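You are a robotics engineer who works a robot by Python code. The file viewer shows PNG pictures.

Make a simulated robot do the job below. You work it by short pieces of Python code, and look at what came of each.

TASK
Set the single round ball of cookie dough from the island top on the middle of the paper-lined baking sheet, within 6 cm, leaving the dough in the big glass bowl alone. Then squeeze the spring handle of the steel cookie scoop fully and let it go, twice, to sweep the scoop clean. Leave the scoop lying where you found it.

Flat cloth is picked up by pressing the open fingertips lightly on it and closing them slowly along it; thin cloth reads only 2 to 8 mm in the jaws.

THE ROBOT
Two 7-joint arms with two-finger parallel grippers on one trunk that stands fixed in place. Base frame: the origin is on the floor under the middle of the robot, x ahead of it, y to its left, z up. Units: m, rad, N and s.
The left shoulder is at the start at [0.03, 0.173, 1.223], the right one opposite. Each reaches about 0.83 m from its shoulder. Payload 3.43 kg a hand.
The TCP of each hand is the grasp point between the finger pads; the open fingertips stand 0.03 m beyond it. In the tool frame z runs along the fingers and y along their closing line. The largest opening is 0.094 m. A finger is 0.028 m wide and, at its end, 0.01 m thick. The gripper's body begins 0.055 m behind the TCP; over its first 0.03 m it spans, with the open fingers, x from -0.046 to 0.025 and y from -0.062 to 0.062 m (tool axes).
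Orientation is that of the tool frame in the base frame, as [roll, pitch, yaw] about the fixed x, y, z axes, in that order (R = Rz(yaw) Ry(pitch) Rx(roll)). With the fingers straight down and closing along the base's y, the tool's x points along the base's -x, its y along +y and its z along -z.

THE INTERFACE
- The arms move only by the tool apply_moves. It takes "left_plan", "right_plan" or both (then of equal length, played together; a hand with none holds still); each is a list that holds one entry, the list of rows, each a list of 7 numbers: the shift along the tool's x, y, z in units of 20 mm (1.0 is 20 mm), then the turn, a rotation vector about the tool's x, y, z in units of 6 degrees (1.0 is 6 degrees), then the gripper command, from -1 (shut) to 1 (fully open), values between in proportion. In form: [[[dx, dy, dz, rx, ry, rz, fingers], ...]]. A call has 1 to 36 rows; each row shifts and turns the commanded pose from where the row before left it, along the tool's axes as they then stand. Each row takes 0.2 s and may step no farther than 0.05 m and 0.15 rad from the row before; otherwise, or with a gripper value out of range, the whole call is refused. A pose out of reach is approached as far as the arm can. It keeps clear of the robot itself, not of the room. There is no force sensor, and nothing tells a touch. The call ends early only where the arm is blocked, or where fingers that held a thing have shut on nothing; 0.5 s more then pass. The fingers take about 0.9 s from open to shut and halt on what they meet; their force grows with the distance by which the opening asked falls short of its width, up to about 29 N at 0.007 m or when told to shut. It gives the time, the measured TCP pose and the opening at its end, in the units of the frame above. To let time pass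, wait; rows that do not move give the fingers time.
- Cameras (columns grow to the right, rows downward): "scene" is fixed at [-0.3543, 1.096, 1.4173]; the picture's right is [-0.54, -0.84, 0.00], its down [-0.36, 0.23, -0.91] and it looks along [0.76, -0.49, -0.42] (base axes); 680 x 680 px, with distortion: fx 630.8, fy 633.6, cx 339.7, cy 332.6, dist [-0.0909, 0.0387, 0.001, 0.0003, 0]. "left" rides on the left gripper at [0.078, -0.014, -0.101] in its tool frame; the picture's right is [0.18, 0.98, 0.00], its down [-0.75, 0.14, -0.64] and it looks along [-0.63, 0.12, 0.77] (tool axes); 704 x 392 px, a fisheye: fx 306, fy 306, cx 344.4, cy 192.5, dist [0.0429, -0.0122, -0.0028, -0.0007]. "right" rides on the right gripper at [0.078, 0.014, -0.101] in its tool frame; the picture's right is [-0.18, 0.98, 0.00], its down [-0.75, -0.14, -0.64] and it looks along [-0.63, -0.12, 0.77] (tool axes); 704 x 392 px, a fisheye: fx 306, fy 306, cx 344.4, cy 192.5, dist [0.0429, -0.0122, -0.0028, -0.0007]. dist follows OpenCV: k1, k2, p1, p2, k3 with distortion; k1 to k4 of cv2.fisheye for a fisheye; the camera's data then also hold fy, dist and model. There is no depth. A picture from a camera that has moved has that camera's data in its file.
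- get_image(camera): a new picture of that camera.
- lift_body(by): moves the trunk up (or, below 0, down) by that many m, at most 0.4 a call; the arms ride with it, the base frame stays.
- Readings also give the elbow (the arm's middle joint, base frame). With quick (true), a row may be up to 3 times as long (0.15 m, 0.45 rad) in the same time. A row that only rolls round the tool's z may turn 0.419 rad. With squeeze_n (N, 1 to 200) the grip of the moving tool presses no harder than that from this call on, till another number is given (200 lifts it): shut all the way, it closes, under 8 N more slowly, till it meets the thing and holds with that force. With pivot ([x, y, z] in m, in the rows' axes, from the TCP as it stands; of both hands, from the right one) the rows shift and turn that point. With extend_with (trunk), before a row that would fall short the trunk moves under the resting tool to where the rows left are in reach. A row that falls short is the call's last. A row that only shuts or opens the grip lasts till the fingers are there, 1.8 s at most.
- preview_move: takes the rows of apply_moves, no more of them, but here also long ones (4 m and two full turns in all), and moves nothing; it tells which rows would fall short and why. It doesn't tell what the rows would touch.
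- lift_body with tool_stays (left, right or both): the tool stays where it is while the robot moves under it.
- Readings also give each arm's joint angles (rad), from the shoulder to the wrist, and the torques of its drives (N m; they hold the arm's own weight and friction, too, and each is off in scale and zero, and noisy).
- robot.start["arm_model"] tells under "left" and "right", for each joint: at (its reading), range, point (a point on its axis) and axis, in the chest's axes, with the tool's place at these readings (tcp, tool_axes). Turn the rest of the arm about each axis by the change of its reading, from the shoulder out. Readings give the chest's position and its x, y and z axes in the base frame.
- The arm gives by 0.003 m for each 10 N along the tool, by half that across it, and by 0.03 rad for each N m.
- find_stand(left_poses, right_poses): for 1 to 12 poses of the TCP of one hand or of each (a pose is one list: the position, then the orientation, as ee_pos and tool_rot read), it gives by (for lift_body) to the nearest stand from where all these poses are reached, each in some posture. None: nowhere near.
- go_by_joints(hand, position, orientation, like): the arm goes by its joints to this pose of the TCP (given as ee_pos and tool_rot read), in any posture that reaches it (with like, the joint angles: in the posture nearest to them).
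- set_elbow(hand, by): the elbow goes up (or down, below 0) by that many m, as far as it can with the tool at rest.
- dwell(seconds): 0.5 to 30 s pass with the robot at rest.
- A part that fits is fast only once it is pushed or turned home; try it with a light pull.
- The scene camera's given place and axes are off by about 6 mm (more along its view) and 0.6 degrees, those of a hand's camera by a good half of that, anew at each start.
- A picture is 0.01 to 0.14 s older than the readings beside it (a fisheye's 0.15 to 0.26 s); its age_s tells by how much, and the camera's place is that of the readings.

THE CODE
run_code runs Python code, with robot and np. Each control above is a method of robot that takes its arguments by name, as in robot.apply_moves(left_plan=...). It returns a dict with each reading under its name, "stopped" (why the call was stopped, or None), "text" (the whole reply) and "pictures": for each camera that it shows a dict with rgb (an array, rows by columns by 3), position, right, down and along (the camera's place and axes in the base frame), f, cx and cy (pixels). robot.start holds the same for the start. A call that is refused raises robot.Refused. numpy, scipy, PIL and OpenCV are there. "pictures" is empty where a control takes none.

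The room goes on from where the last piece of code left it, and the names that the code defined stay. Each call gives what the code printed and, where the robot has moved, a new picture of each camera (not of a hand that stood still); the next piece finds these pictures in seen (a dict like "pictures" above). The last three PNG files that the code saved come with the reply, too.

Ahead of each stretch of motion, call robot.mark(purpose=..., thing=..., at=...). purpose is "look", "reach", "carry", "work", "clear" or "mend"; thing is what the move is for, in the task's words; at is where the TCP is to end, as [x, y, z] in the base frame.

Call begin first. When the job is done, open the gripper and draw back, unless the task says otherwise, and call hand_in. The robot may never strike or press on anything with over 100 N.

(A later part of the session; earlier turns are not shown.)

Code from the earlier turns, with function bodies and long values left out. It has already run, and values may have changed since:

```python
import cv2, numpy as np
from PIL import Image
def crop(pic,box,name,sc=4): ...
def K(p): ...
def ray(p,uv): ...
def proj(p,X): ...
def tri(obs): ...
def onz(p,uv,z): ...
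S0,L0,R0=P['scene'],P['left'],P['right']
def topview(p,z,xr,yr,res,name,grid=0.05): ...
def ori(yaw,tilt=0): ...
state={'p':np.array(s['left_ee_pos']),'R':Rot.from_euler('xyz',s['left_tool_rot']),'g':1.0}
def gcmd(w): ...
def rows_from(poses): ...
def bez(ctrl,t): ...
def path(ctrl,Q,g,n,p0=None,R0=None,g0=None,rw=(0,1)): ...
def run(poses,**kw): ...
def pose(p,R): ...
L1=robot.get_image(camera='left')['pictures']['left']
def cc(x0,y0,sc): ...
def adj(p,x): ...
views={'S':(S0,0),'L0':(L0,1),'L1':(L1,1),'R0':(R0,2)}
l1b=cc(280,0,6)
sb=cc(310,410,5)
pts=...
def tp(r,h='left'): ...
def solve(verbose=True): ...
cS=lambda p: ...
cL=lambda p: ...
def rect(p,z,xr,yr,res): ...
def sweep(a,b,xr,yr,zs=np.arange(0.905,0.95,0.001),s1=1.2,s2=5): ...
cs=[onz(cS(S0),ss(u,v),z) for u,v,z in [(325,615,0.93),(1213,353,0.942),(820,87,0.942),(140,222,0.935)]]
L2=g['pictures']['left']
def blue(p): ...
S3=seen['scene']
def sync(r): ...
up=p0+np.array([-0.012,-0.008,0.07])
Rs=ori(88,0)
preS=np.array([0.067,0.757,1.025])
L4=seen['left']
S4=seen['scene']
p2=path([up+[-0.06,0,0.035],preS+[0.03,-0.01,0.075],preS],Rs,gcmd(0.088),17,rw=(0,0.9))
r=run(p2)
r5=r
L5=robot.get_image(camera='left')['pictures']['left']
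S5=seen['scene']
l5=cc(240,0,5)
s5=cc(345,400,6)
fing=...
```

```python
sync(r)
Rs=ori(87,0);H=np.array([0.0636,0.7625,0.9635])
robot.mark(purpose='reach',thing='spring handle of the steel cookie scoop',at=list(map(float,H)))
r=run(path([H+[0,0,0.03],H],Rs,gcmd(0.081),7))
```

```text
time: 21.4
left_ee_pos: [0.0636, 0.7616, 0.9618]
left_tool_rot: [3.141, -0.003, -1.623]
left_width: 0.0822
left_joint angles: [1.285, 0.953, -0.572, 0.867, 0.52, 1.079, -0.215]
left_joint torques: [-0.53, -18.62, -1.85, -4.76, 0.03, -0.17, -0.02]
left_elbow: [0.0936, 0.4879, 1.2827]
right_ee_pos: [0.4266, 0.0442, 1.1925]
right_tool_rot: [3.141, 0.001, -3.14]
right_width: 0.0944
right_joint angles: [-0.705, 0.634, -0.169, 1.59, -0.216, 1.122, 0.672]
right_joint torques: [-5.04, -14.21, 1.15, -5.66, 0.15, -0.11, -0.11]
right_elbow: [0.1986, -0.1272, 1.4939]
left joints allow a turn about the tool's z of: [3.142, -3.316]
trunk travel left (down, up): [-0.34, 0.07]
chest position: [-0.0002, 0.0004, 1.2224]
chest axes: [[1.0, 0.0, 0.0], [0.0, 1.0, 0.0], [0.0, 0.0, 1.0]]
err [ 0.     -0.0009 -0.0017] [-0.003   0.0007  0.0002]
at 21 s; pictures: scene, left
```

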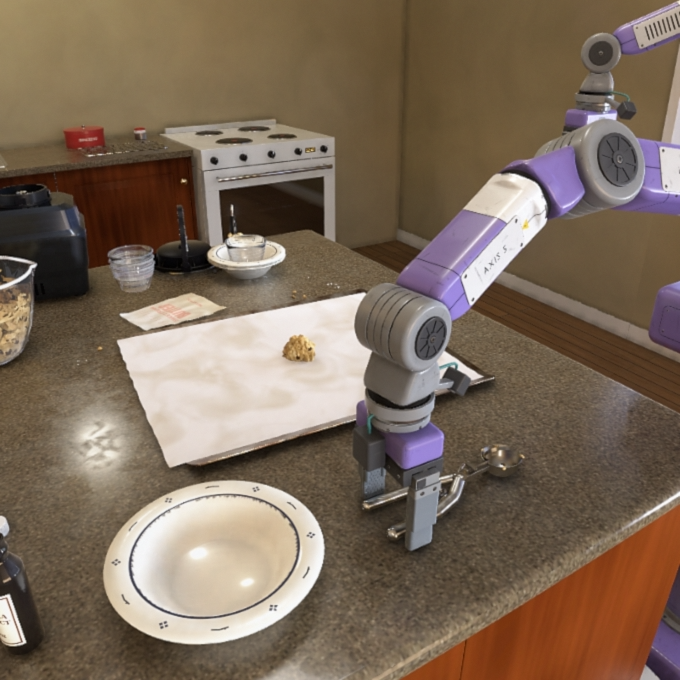

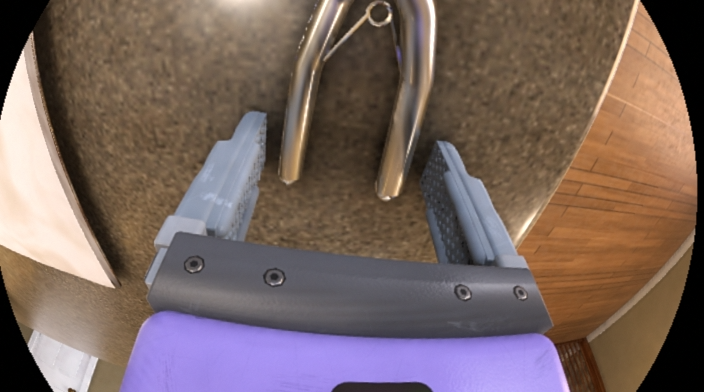

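```python
r6=r;L6=seen['left'];S6=seen['scene']
robot.mark(purpose='work',thing='spring handle of the steel cookie scoop',at=list(map(float,r['left_ee_pos'])))
r=robot.apply_moves(left_plan=[[[0,0,0,0,0,0,-1],[0,0,0,0,0,0,-1]]]);print(r['text'])
S7=robot.get_image(camera='scene')['pictures']['scene'];L7=robot.get_image(camera='left')['pictures']['left']
crop(S6,(345,420,545,570),'c1.png',6)
crop(S7,(345,420,545,570),'c2.png',6)
crop(L7,(240,0,470,230),'c3.png',4)
```

```text
time: 23.6
left_ee_pos: [0.0631, 0.7614, 0.9637]
left_tool_rot: [3.139, -0.003, -1.625]
left_width: 0.0391
left_joint angles: [1.283, 0.951, -0.574, 0.869, 0.517, 1.08, -0.216]
left_joint torques: [-0.43, -17.17, -2.02, -4.01, 0.02, 0.03, 0.0]
left_elbow: [0.0878, 0.4842, 1.2813]
right_ee_pos: [0.4266, 0.044, 1.1925]
right_tool_rot: [3.141, 0.001, -3.14]
right_width: 0.0944
right_joint angles: [-0.705, 0.634, -0.169, 1.59, -0.216, 1.122, 0.672]
right_joint torques: [-5.01, -14.17, 1.13, -5.85, 0.15, -0.1, -0.09]
right_elbow: [0.1986, -0.1272, 1.4939]
left joints allow a turn about the tool's z of: [3.142, -3.316]
trunk travel left (down, up): [-0.34, 0.07]
chest position: [-0.0002, 0.0002, 1.2225]
chest axes: [[1.0, 0.0, 0.0], [0.0, 1.0, 0.0002], [0.0, -0.0002, 1.0]]
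at 24 s; pictures: scene, left, c1.png, c2.png, c3.png
```

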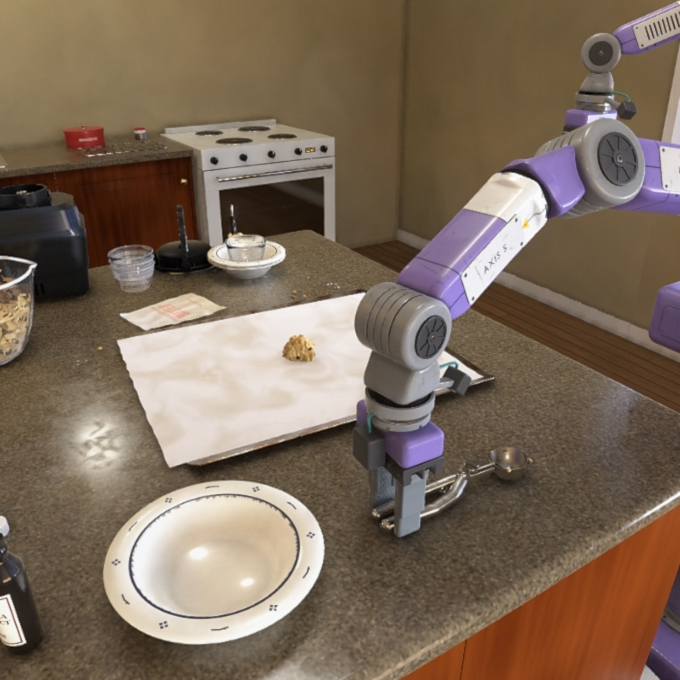

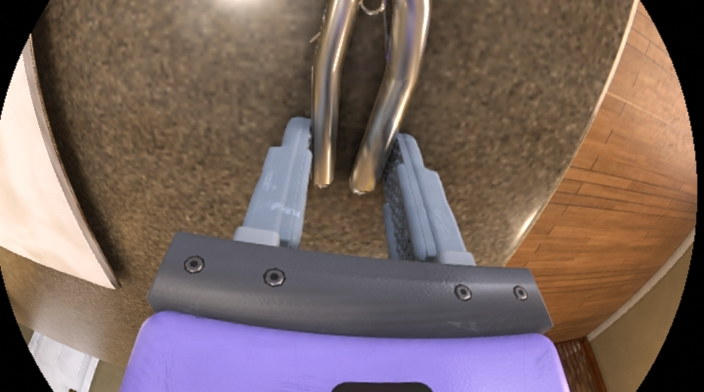

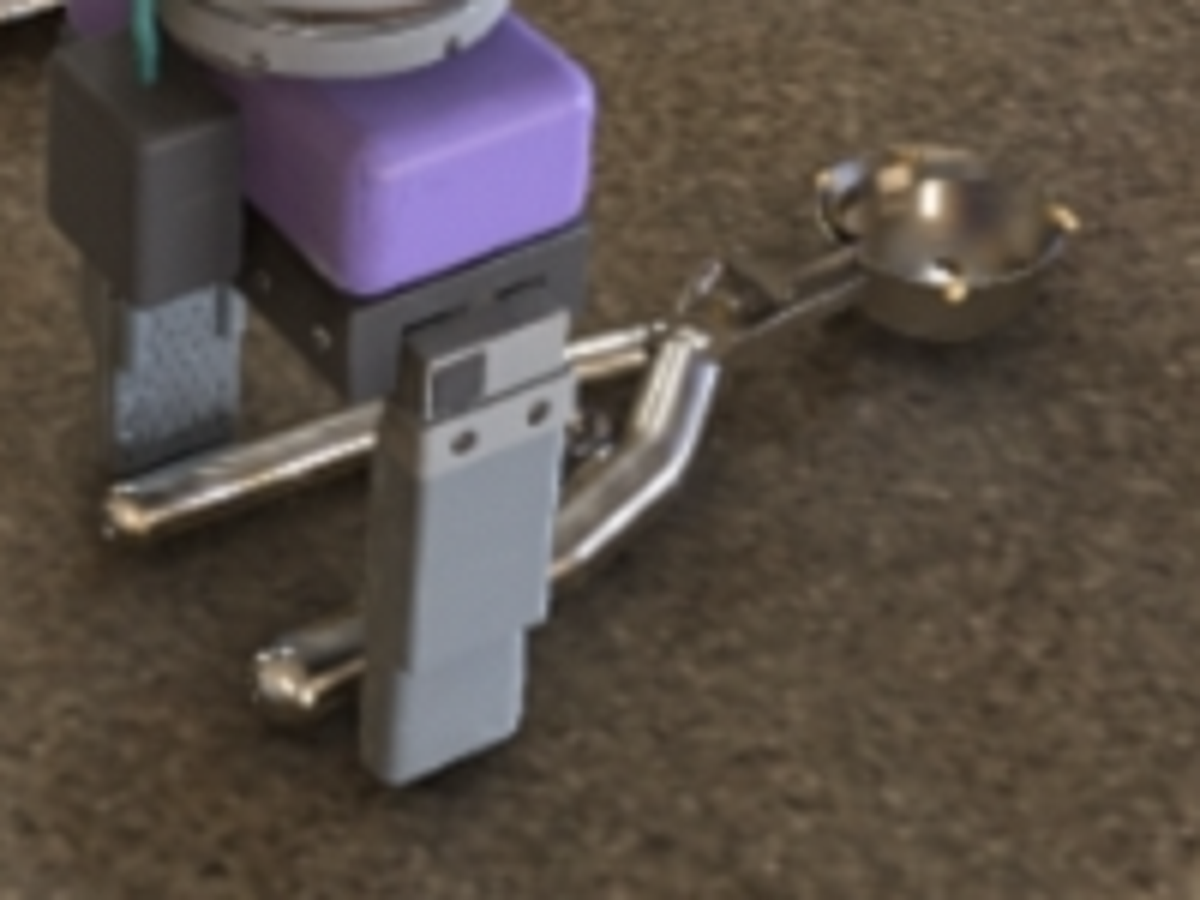

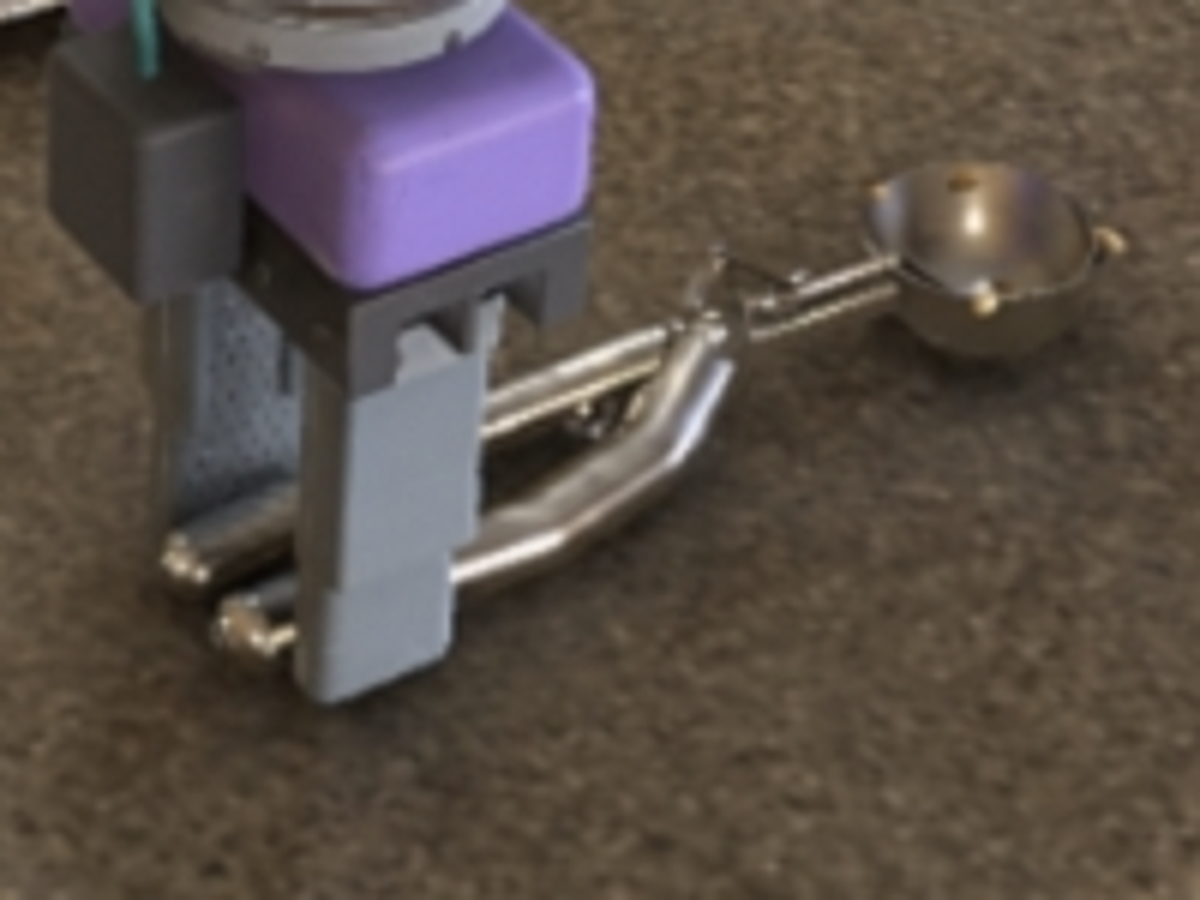

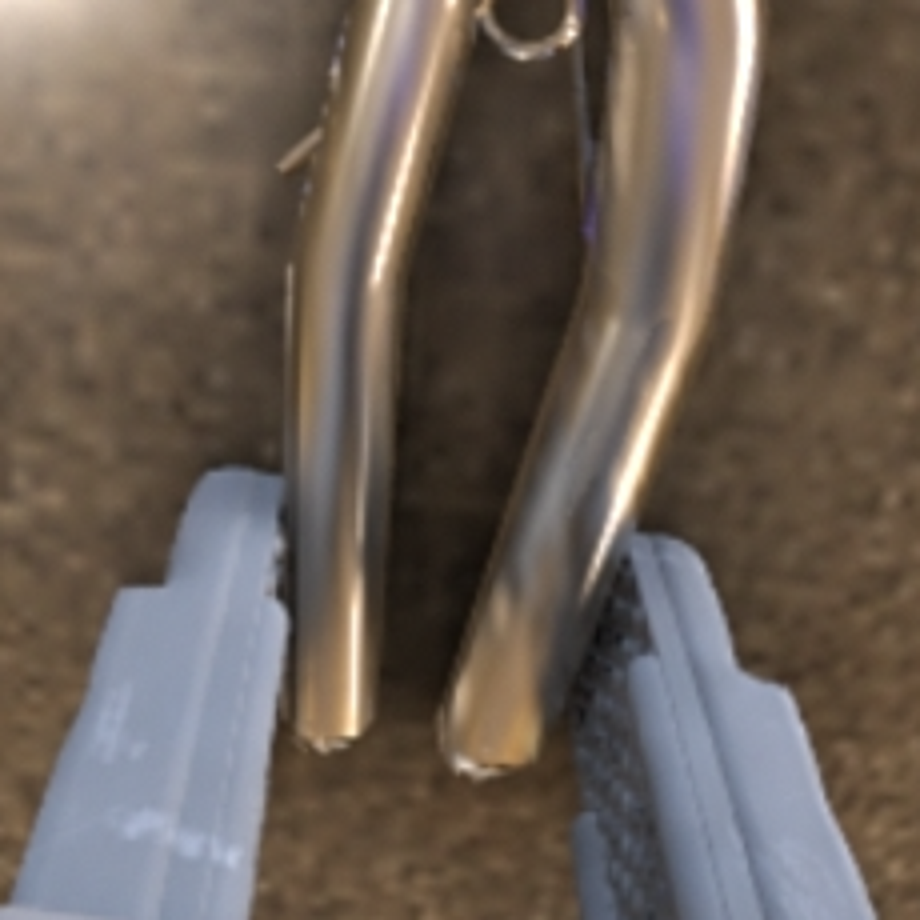

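```python
r7=r
l7=cc(240,0,4)
def ang(p,a,b,za=0.941,zb=0.943):
    A=onz(cL(p),a,za);B=onz(cL(p),b,zb);return np.degrees(np.arctan2(*(A-B)[:2])),A,B
a1=ang(L5,l5(337,645),l5(432,222));a2=ang(L5,l5(714,715),l5(812,290))
b1=ang(L7,l7(328,738),l7(346,275));b2=ang(L7,l7(486,762),l7(642,335))
print(a1,a2,b1,b2,sep='\n');print((a1[0]-a2[0])-(b1[0]-b2[0]),np.linalg.norm(a1[1]-a2[1]),np.linalg.norm(b1[1]-b2[1]))
av=np.mean([robot.get_image(camera='scene')['pictures']['scene']['rgb'].astype(float) for _ in range(6)],0)
av0=np.mean([p['rgb'].astype(float) for p in (S0,S3,S4,S5,S6)],0)
def big(a): 
    a=(np.clip(a[435:490,450:540]/255,0,1)**0.7*255).astype(np.uint8)
    return cv2.resize(a,None,fx=12,fy=12,interpolation=cv2.INTER_LANCZOS4)
Image.fromarray(np.vstack([big(av0),big(av)])).save('c1.png')
```

```text
(np.float64(6.376207983599429), array([0.0919, 0.7813, 0.941 ]), array([0.0853, 0.7223, 0.943 ]))
(np.float64(-0.443854172358969), array([0.0391, 0.785 , 0.941 ]), array([0.0396, 0.7236, 0.943 ]))
(np.float64(-2.5496757305516984), array([0.075 , 0.7814, 0.941 ]), array([0.0777, 0.7212, 0.943 ]))
(np.float64(7.18408983183023), array([0.0544, 0.783 , 0.941 ]), array([0.047 , 0.7238, 0.943 ]))
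16.553827718340326 0.052898999510486294 0.020645568440036424
at 24 s; pictures: c1.png
```

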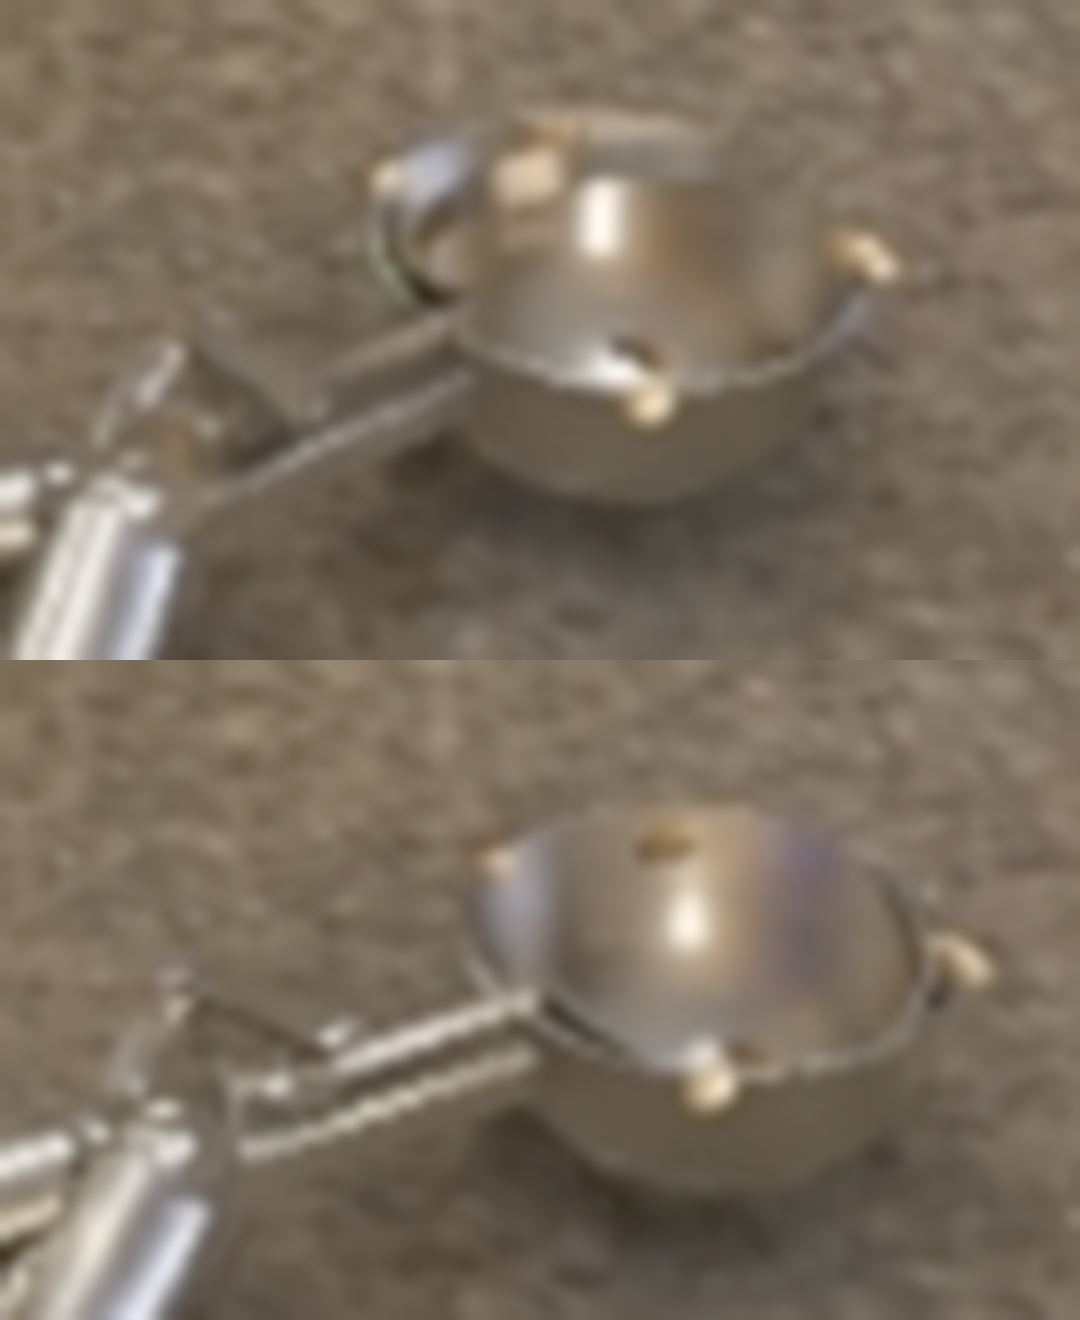

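```python
go=gcmd(0.078)
robot.mark(purpose='work',thing='spring handle of the steel cookie scoop',at=list(map(float,r['left_ee_pos'])))
r=robot.apply_moves(left_plan=[[[0,0,0,0,0,0,go]]]);print(r['text'])
S8=robot.get_image(camera='scene')['pictures']['scene'];L8=robot.get_image(camera='left')['pictures']['left']
crop(S8,(345,420,545,570),'c2.png',6)
crop(L8,(240,0,470,230),'c3.png',4)
```

```text
time: 24.6
left_ee_pos: [0.0635, 0.7615, 0.9632]
left_tool_rot: [3.139, -0.005, -1.628]
left_width: 0.0782
left_joint angles: [1.283, 0.951, -0.572, 0.867, 0.517, 1.08, -0.215]
left_joint torques: [-0.72, -18.98, -2.05, -4.64, 0.02, -0.07, -0.03]
left_elbow: [0.0878, 0.4842, 1.2813]
right_ee_pos: [0.4266, 0.0441, 1.1925]
right_tool_rot: [3.141, 0.001, -3.14]
right_width: 0.0944
right_joint angles: [-0.705, 0.634, -0.169, 1.59, -0.216, 1.122, 0.672]
right_joint torques: [-4.98, -14.27, 1.1, -5.62, 0.17, -0.11, -0.14]
right_elbow: [0.1986, -0.1272, 1.4939]
left joints allow a turn about the tool's z of: [3.142, -3.316]
trunk travel left (down, up): [-0.34, 0.07]
chest position: [-0.0002, 0.0003, 1.2224]
chest axes: [[1.0, 0.0, 0.0], [0.0, 1.0, 0.0001], [0.0, -0.0001, 1.0]]
at 25 s; pictures: scene, left, c2.png, c3.png
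```

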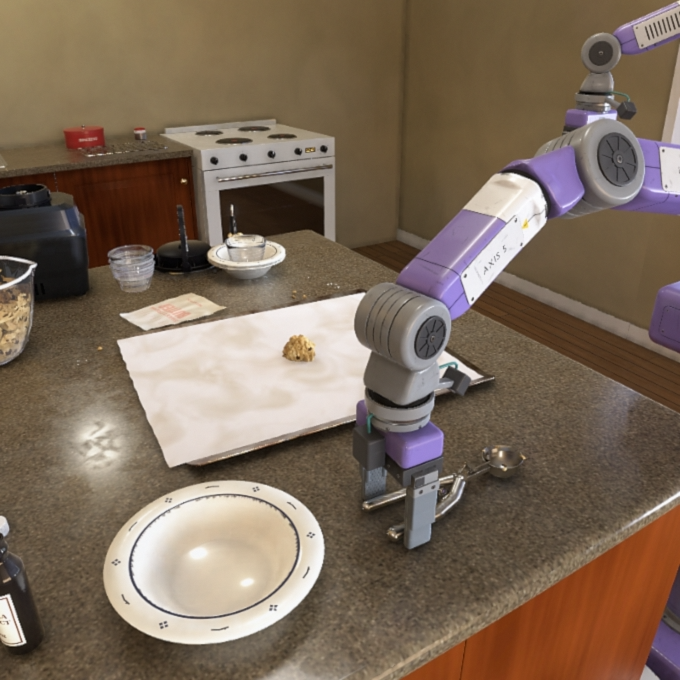

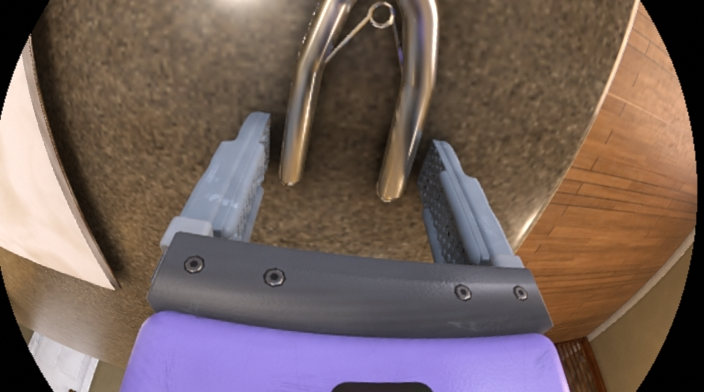

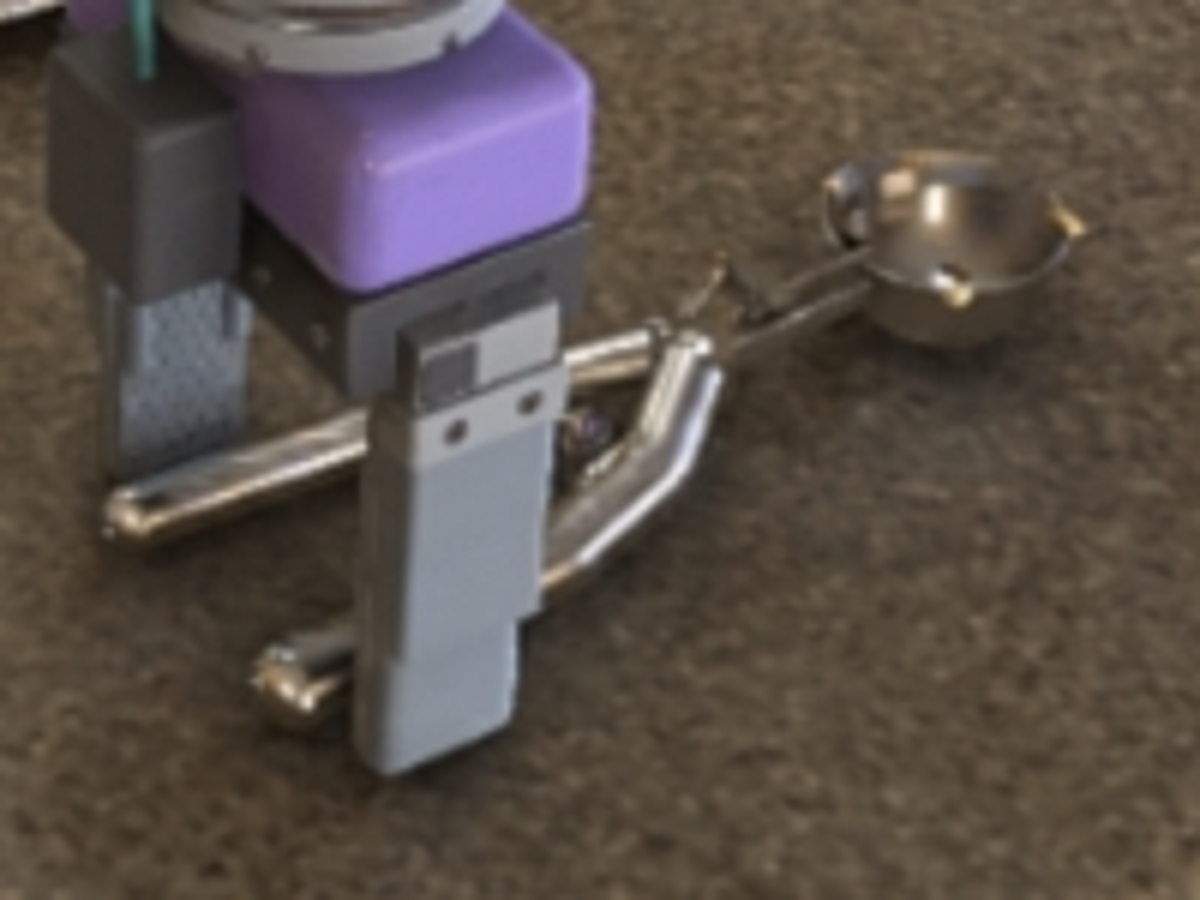

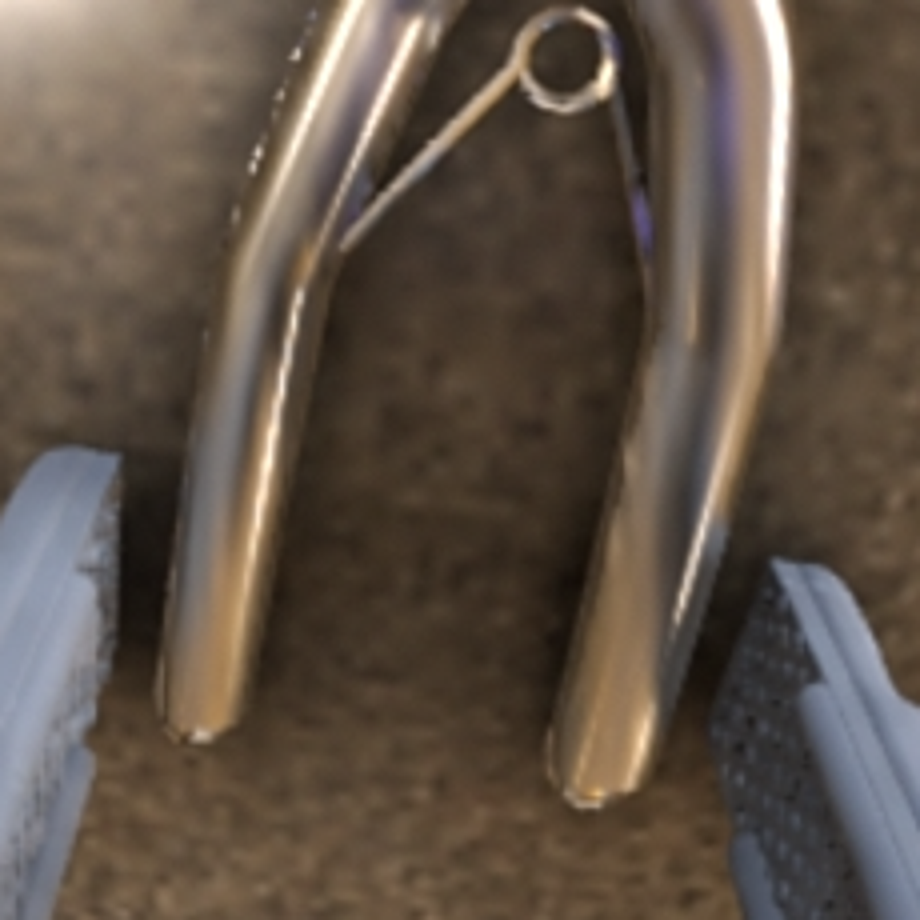

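```python
robot.mark(purpose='work',thing='spring handle of the steel cookie scoop',at=list(map(float,r['left_ee_pos'])))
ra=robot.apply_moves(left_plan=[[[0,0,0,0,0,0,-1]]],squeeze_n=20);print(ra['time'],ra['left_width'],ra['stopped'])
La=robot.get_image(camera='left')['pictures']['left']
r=robot.apply_moves(left_plan=[[[0,0,0,0,0,0,-1]]],squeeze_n=200);print(r['text'])
S9=robot.get_image(camera='scene')['pictures']['scene'];L9=robot.get_image(camera='left')['pictures']['left']
crop(S9,(345,420,545,570),'c2.png',6)
Image.fromarray(cv2.resize(np.hstack([p['rgb'][0:220,290:440] for p in (L7,La,L9)]),None,fx=3.5,fy=3.5,interpolation=cv2.INTER_CUBIC)).save('c3.png')
```

```text
26.8 0.0396 None
time: 27.1
left_ee_pos: [0.0636, 0.7616, 0.9636]
left_tool_rot: [3.139, -0.005, -1.628]
left_width: 0.0396
left_joint angles: [1.283, 0.951, -0.574, 0.867, 0.515, 1.08, -0.215]
left_joint torques: [-0.65, -18.57, -1.95, -4.74, 0.01, -0.04, -0.03]
left_elbow: [0.0878, 0.4842, 1.2813]
right_ee_pos: [0.4266, 0.0442, 1.1925]
right_tool_rot: [3.141, 0.001, -3.14]
right_width: 0.0944
right_joint angles: [-0.705, 0.634, -0.169, 1.59, -0.216, 1.122, 0.672]
right_joint torques: [-5.04, -14.07, 1.08, -5.39, 0.16, -0.13, -0.1]
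right_elbow: [0.1986, -0.1272, 1.4939]
left joints allow a turn about the tool's z of: [3.142, -3.316]
trunk travel left (down, up): [-0.34, 0.07]
chest position: [-0.0002, 0.0004, 1.2224]
chest axes: [[1.0, 0.0, 0.0], [0.0, 1.0, 0.0], [0.0, 0.0, 1.0]]
at 27 s; pictures: scene, left, c2.png, c3.png
```

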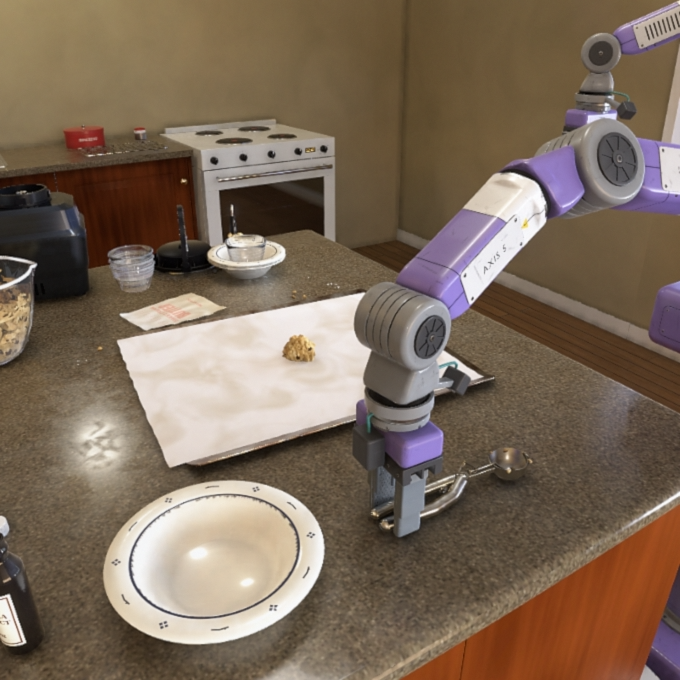

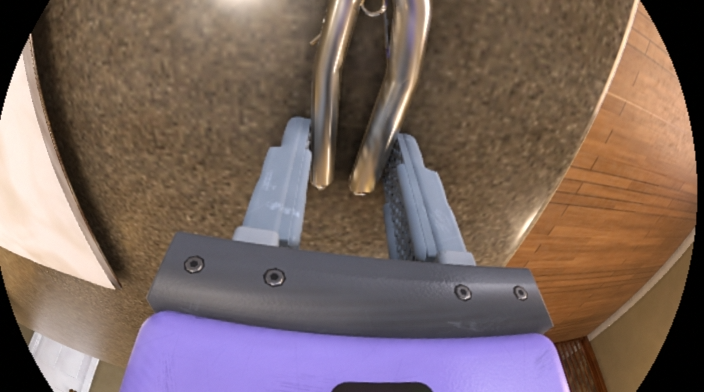

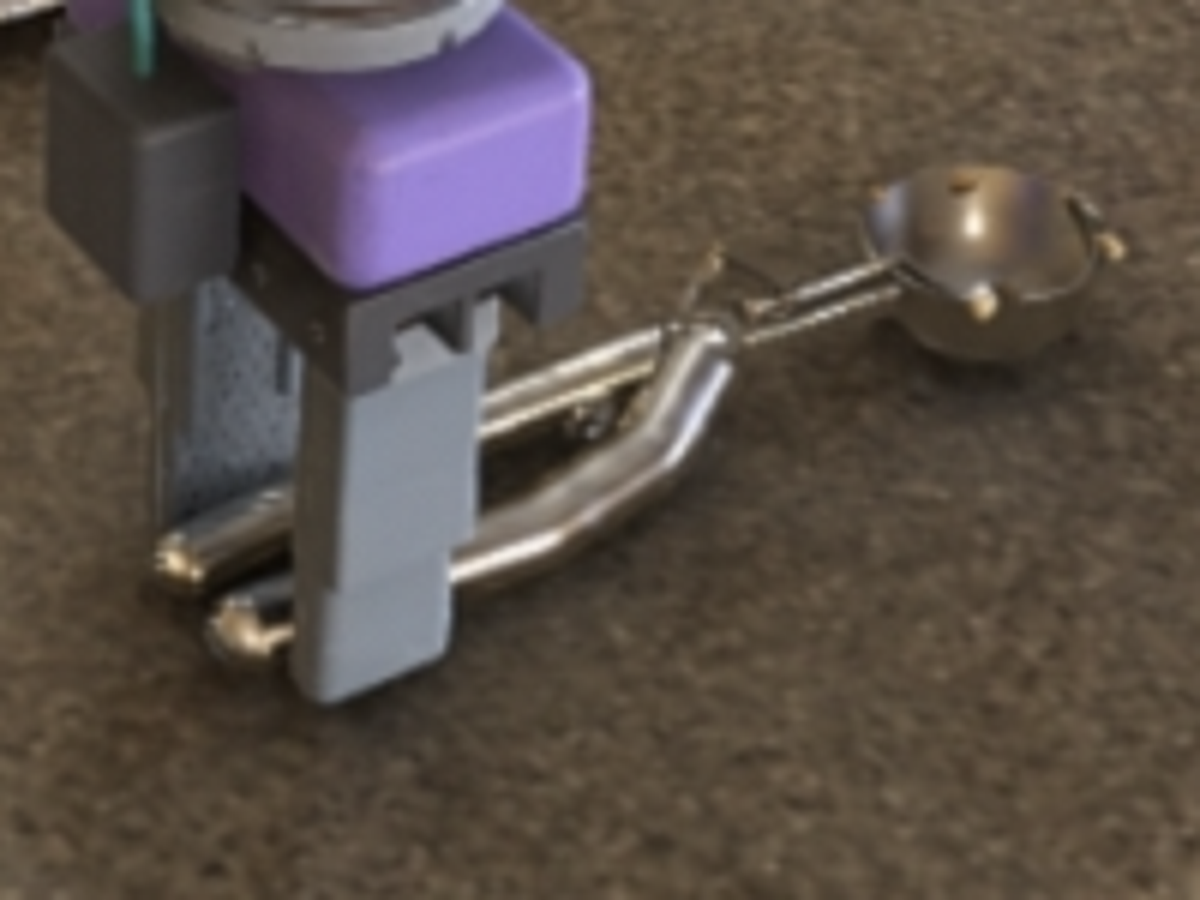

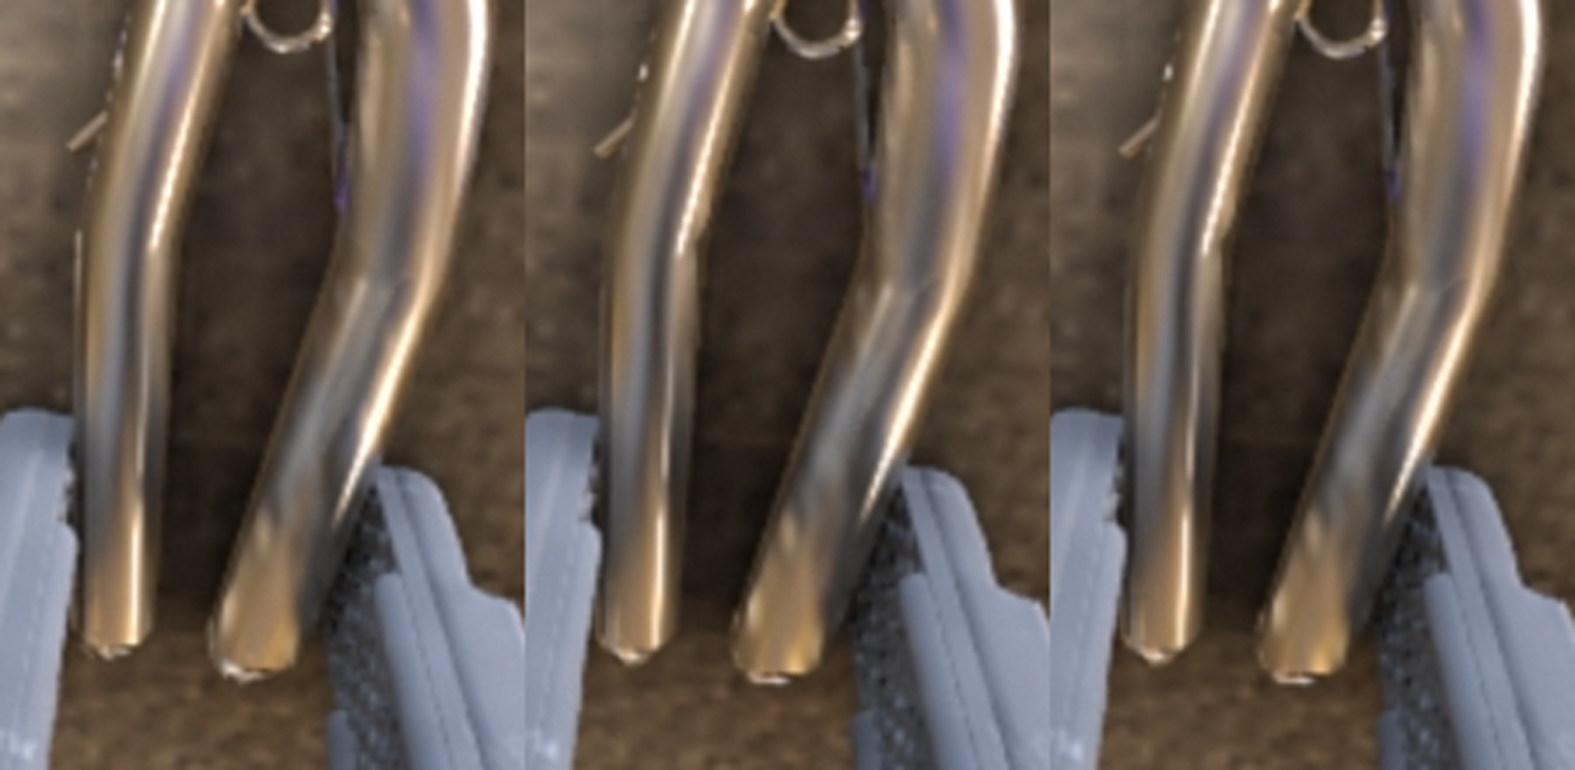

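```python
sync(r);p0=state['p'].copy();Rq=state['R']
end=p0+np.array([0,-0.025,0.125])
robot.mark(purpose='clear',thing='steel cookie scoop',at=list(map(float,end)))
pp=[(p0,Rq,1.0)]+path([p0+[0,0,0.07],end],Rq,1.0,8,g0=1.0)
r=run(pp)
Sf=robot.get_image(camera='scene')['pictures']['scene']
Image.fromarray(cv2.resize(np.vstack([p['rgb'][420:560,340:550] for p in (S0,Sf)]),None,fx=4,fy=4,interpolation=cv2.INTER_CUBIC)).save('c1.png')
topview(cS(Sf),0.934,(-0.1,0.75),(0.3,1.1),0.001,'t1.png');
print('ball',onz(cS(Sf),(299,349),0.948),'sheet middle',np.mean(cs,0))
```

```text
time: 30.1
left_ee_pos: [0.0632, 0.7363, 1.0873]
left_tool_rot: [3.139, -0.003, -1.628]
left_width: 0.0937
left_joint angles: [1.15, 0.654, -0.674, 1.077, 0.447, 1.185, -0.229]
left_joint torques: [-0.46, -16.29, -2.0, -5.35, -0.02, -0.03, 0.04]
left_elbow: [0.0972, 0.4517, 1.3758]
right_ee_pos: [0.4264, 0.0441, 1.1925]
right_tool_rot: [3.141, 0.001, -3.14]
right_width: 0.0944
right_joint angles: [-0.705, 0.635, -0.169, 1.592, -0.216, 1.121, 0.672]
right_joint torques: [-5.05, -14.17, 1.04, -5.51, 0.16, -0.14, -0.13]
right_elbow: [0.2015, -0.1269, 1.4946]
left joints allow a turn about the tool's z of: [2.967, -3.491]
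trunk travel left (down, up): [-0.34, 0.07]
chest position: [-0.0004, 0.0003, 1.2227]
chest axes: [[1.0, 0.0, 0.0001], [0.0, 1.0, 0.0001], [-0.0001, -0.0001, 1.0]]
err [-0.0004 -0.0003 -0.0013] [ 0.002  -0.0001 -0.    ]
ball [0.4534 0.6675 0.948 ] sheet middle [0.4564 0.6643 0.9373]
at 30 s; pictures: scene, left, c1.png, t1.png
```

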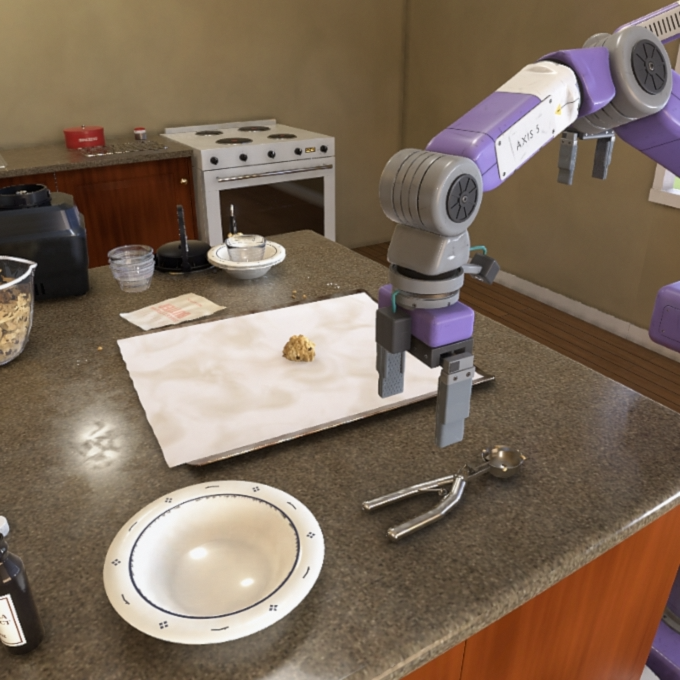

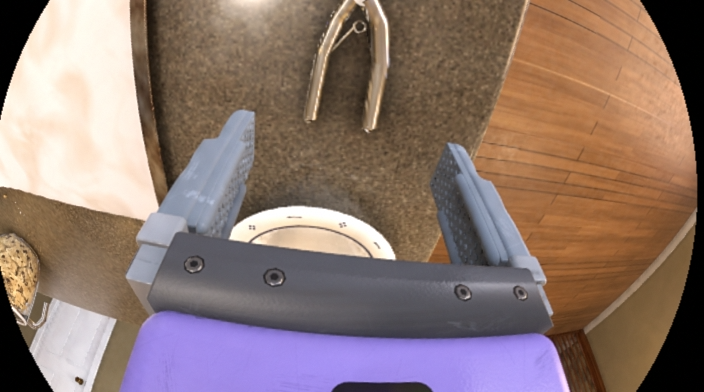

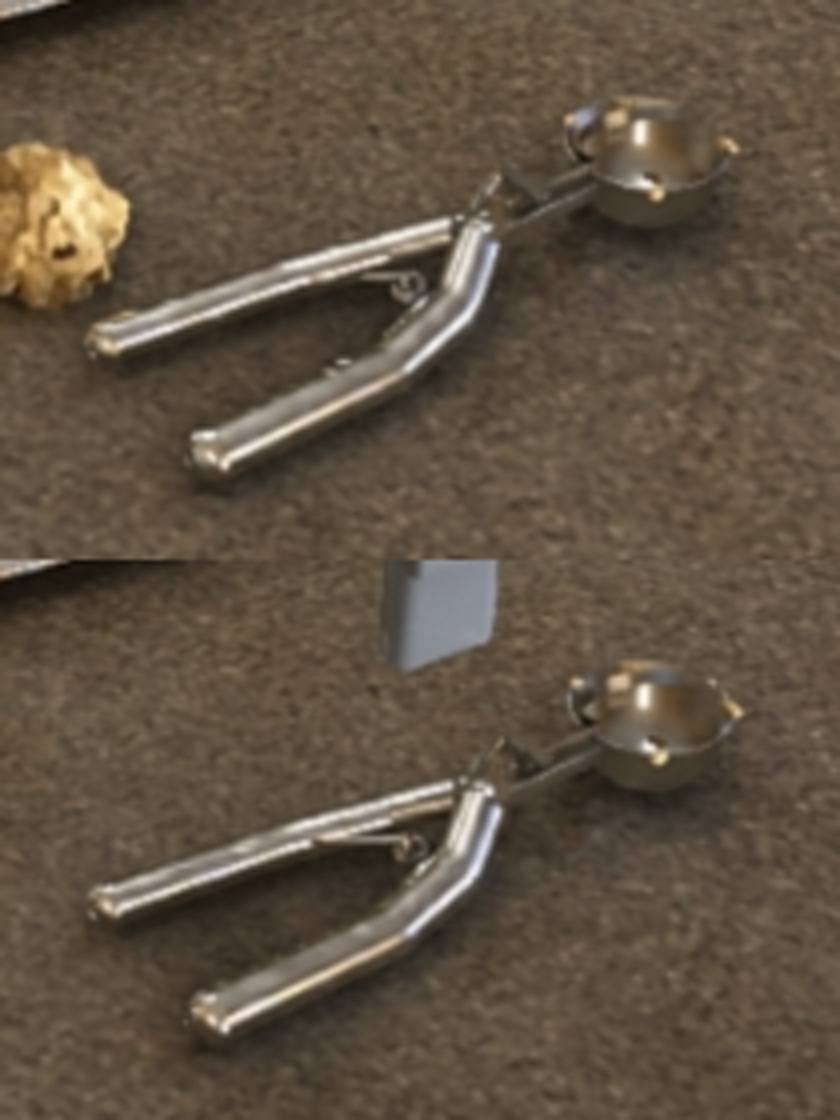

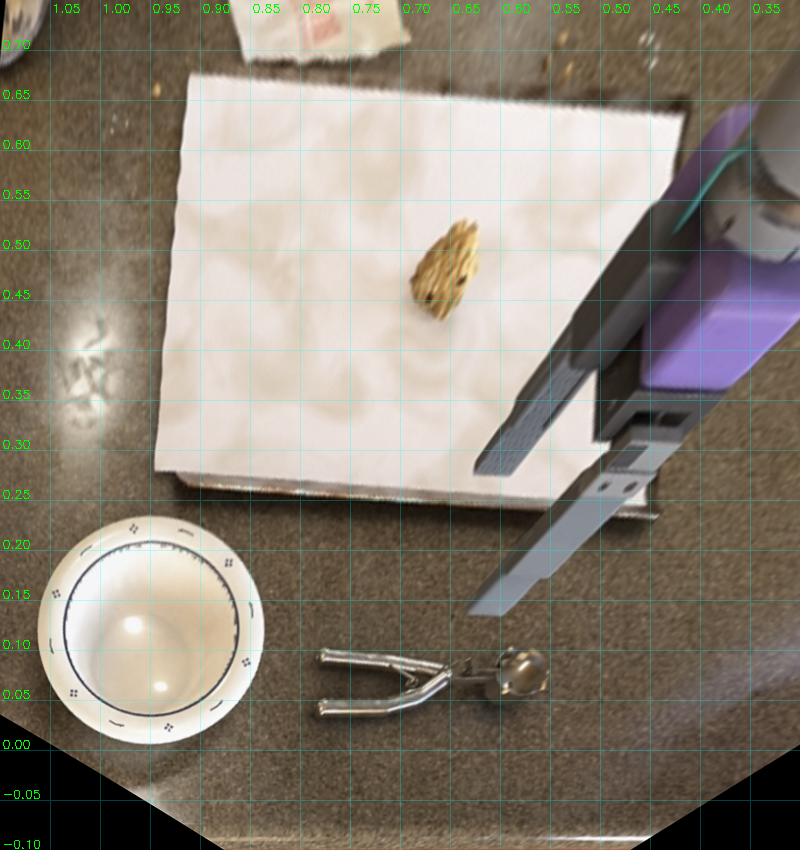

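Request:
hand_in()

```text
Handed in.
```

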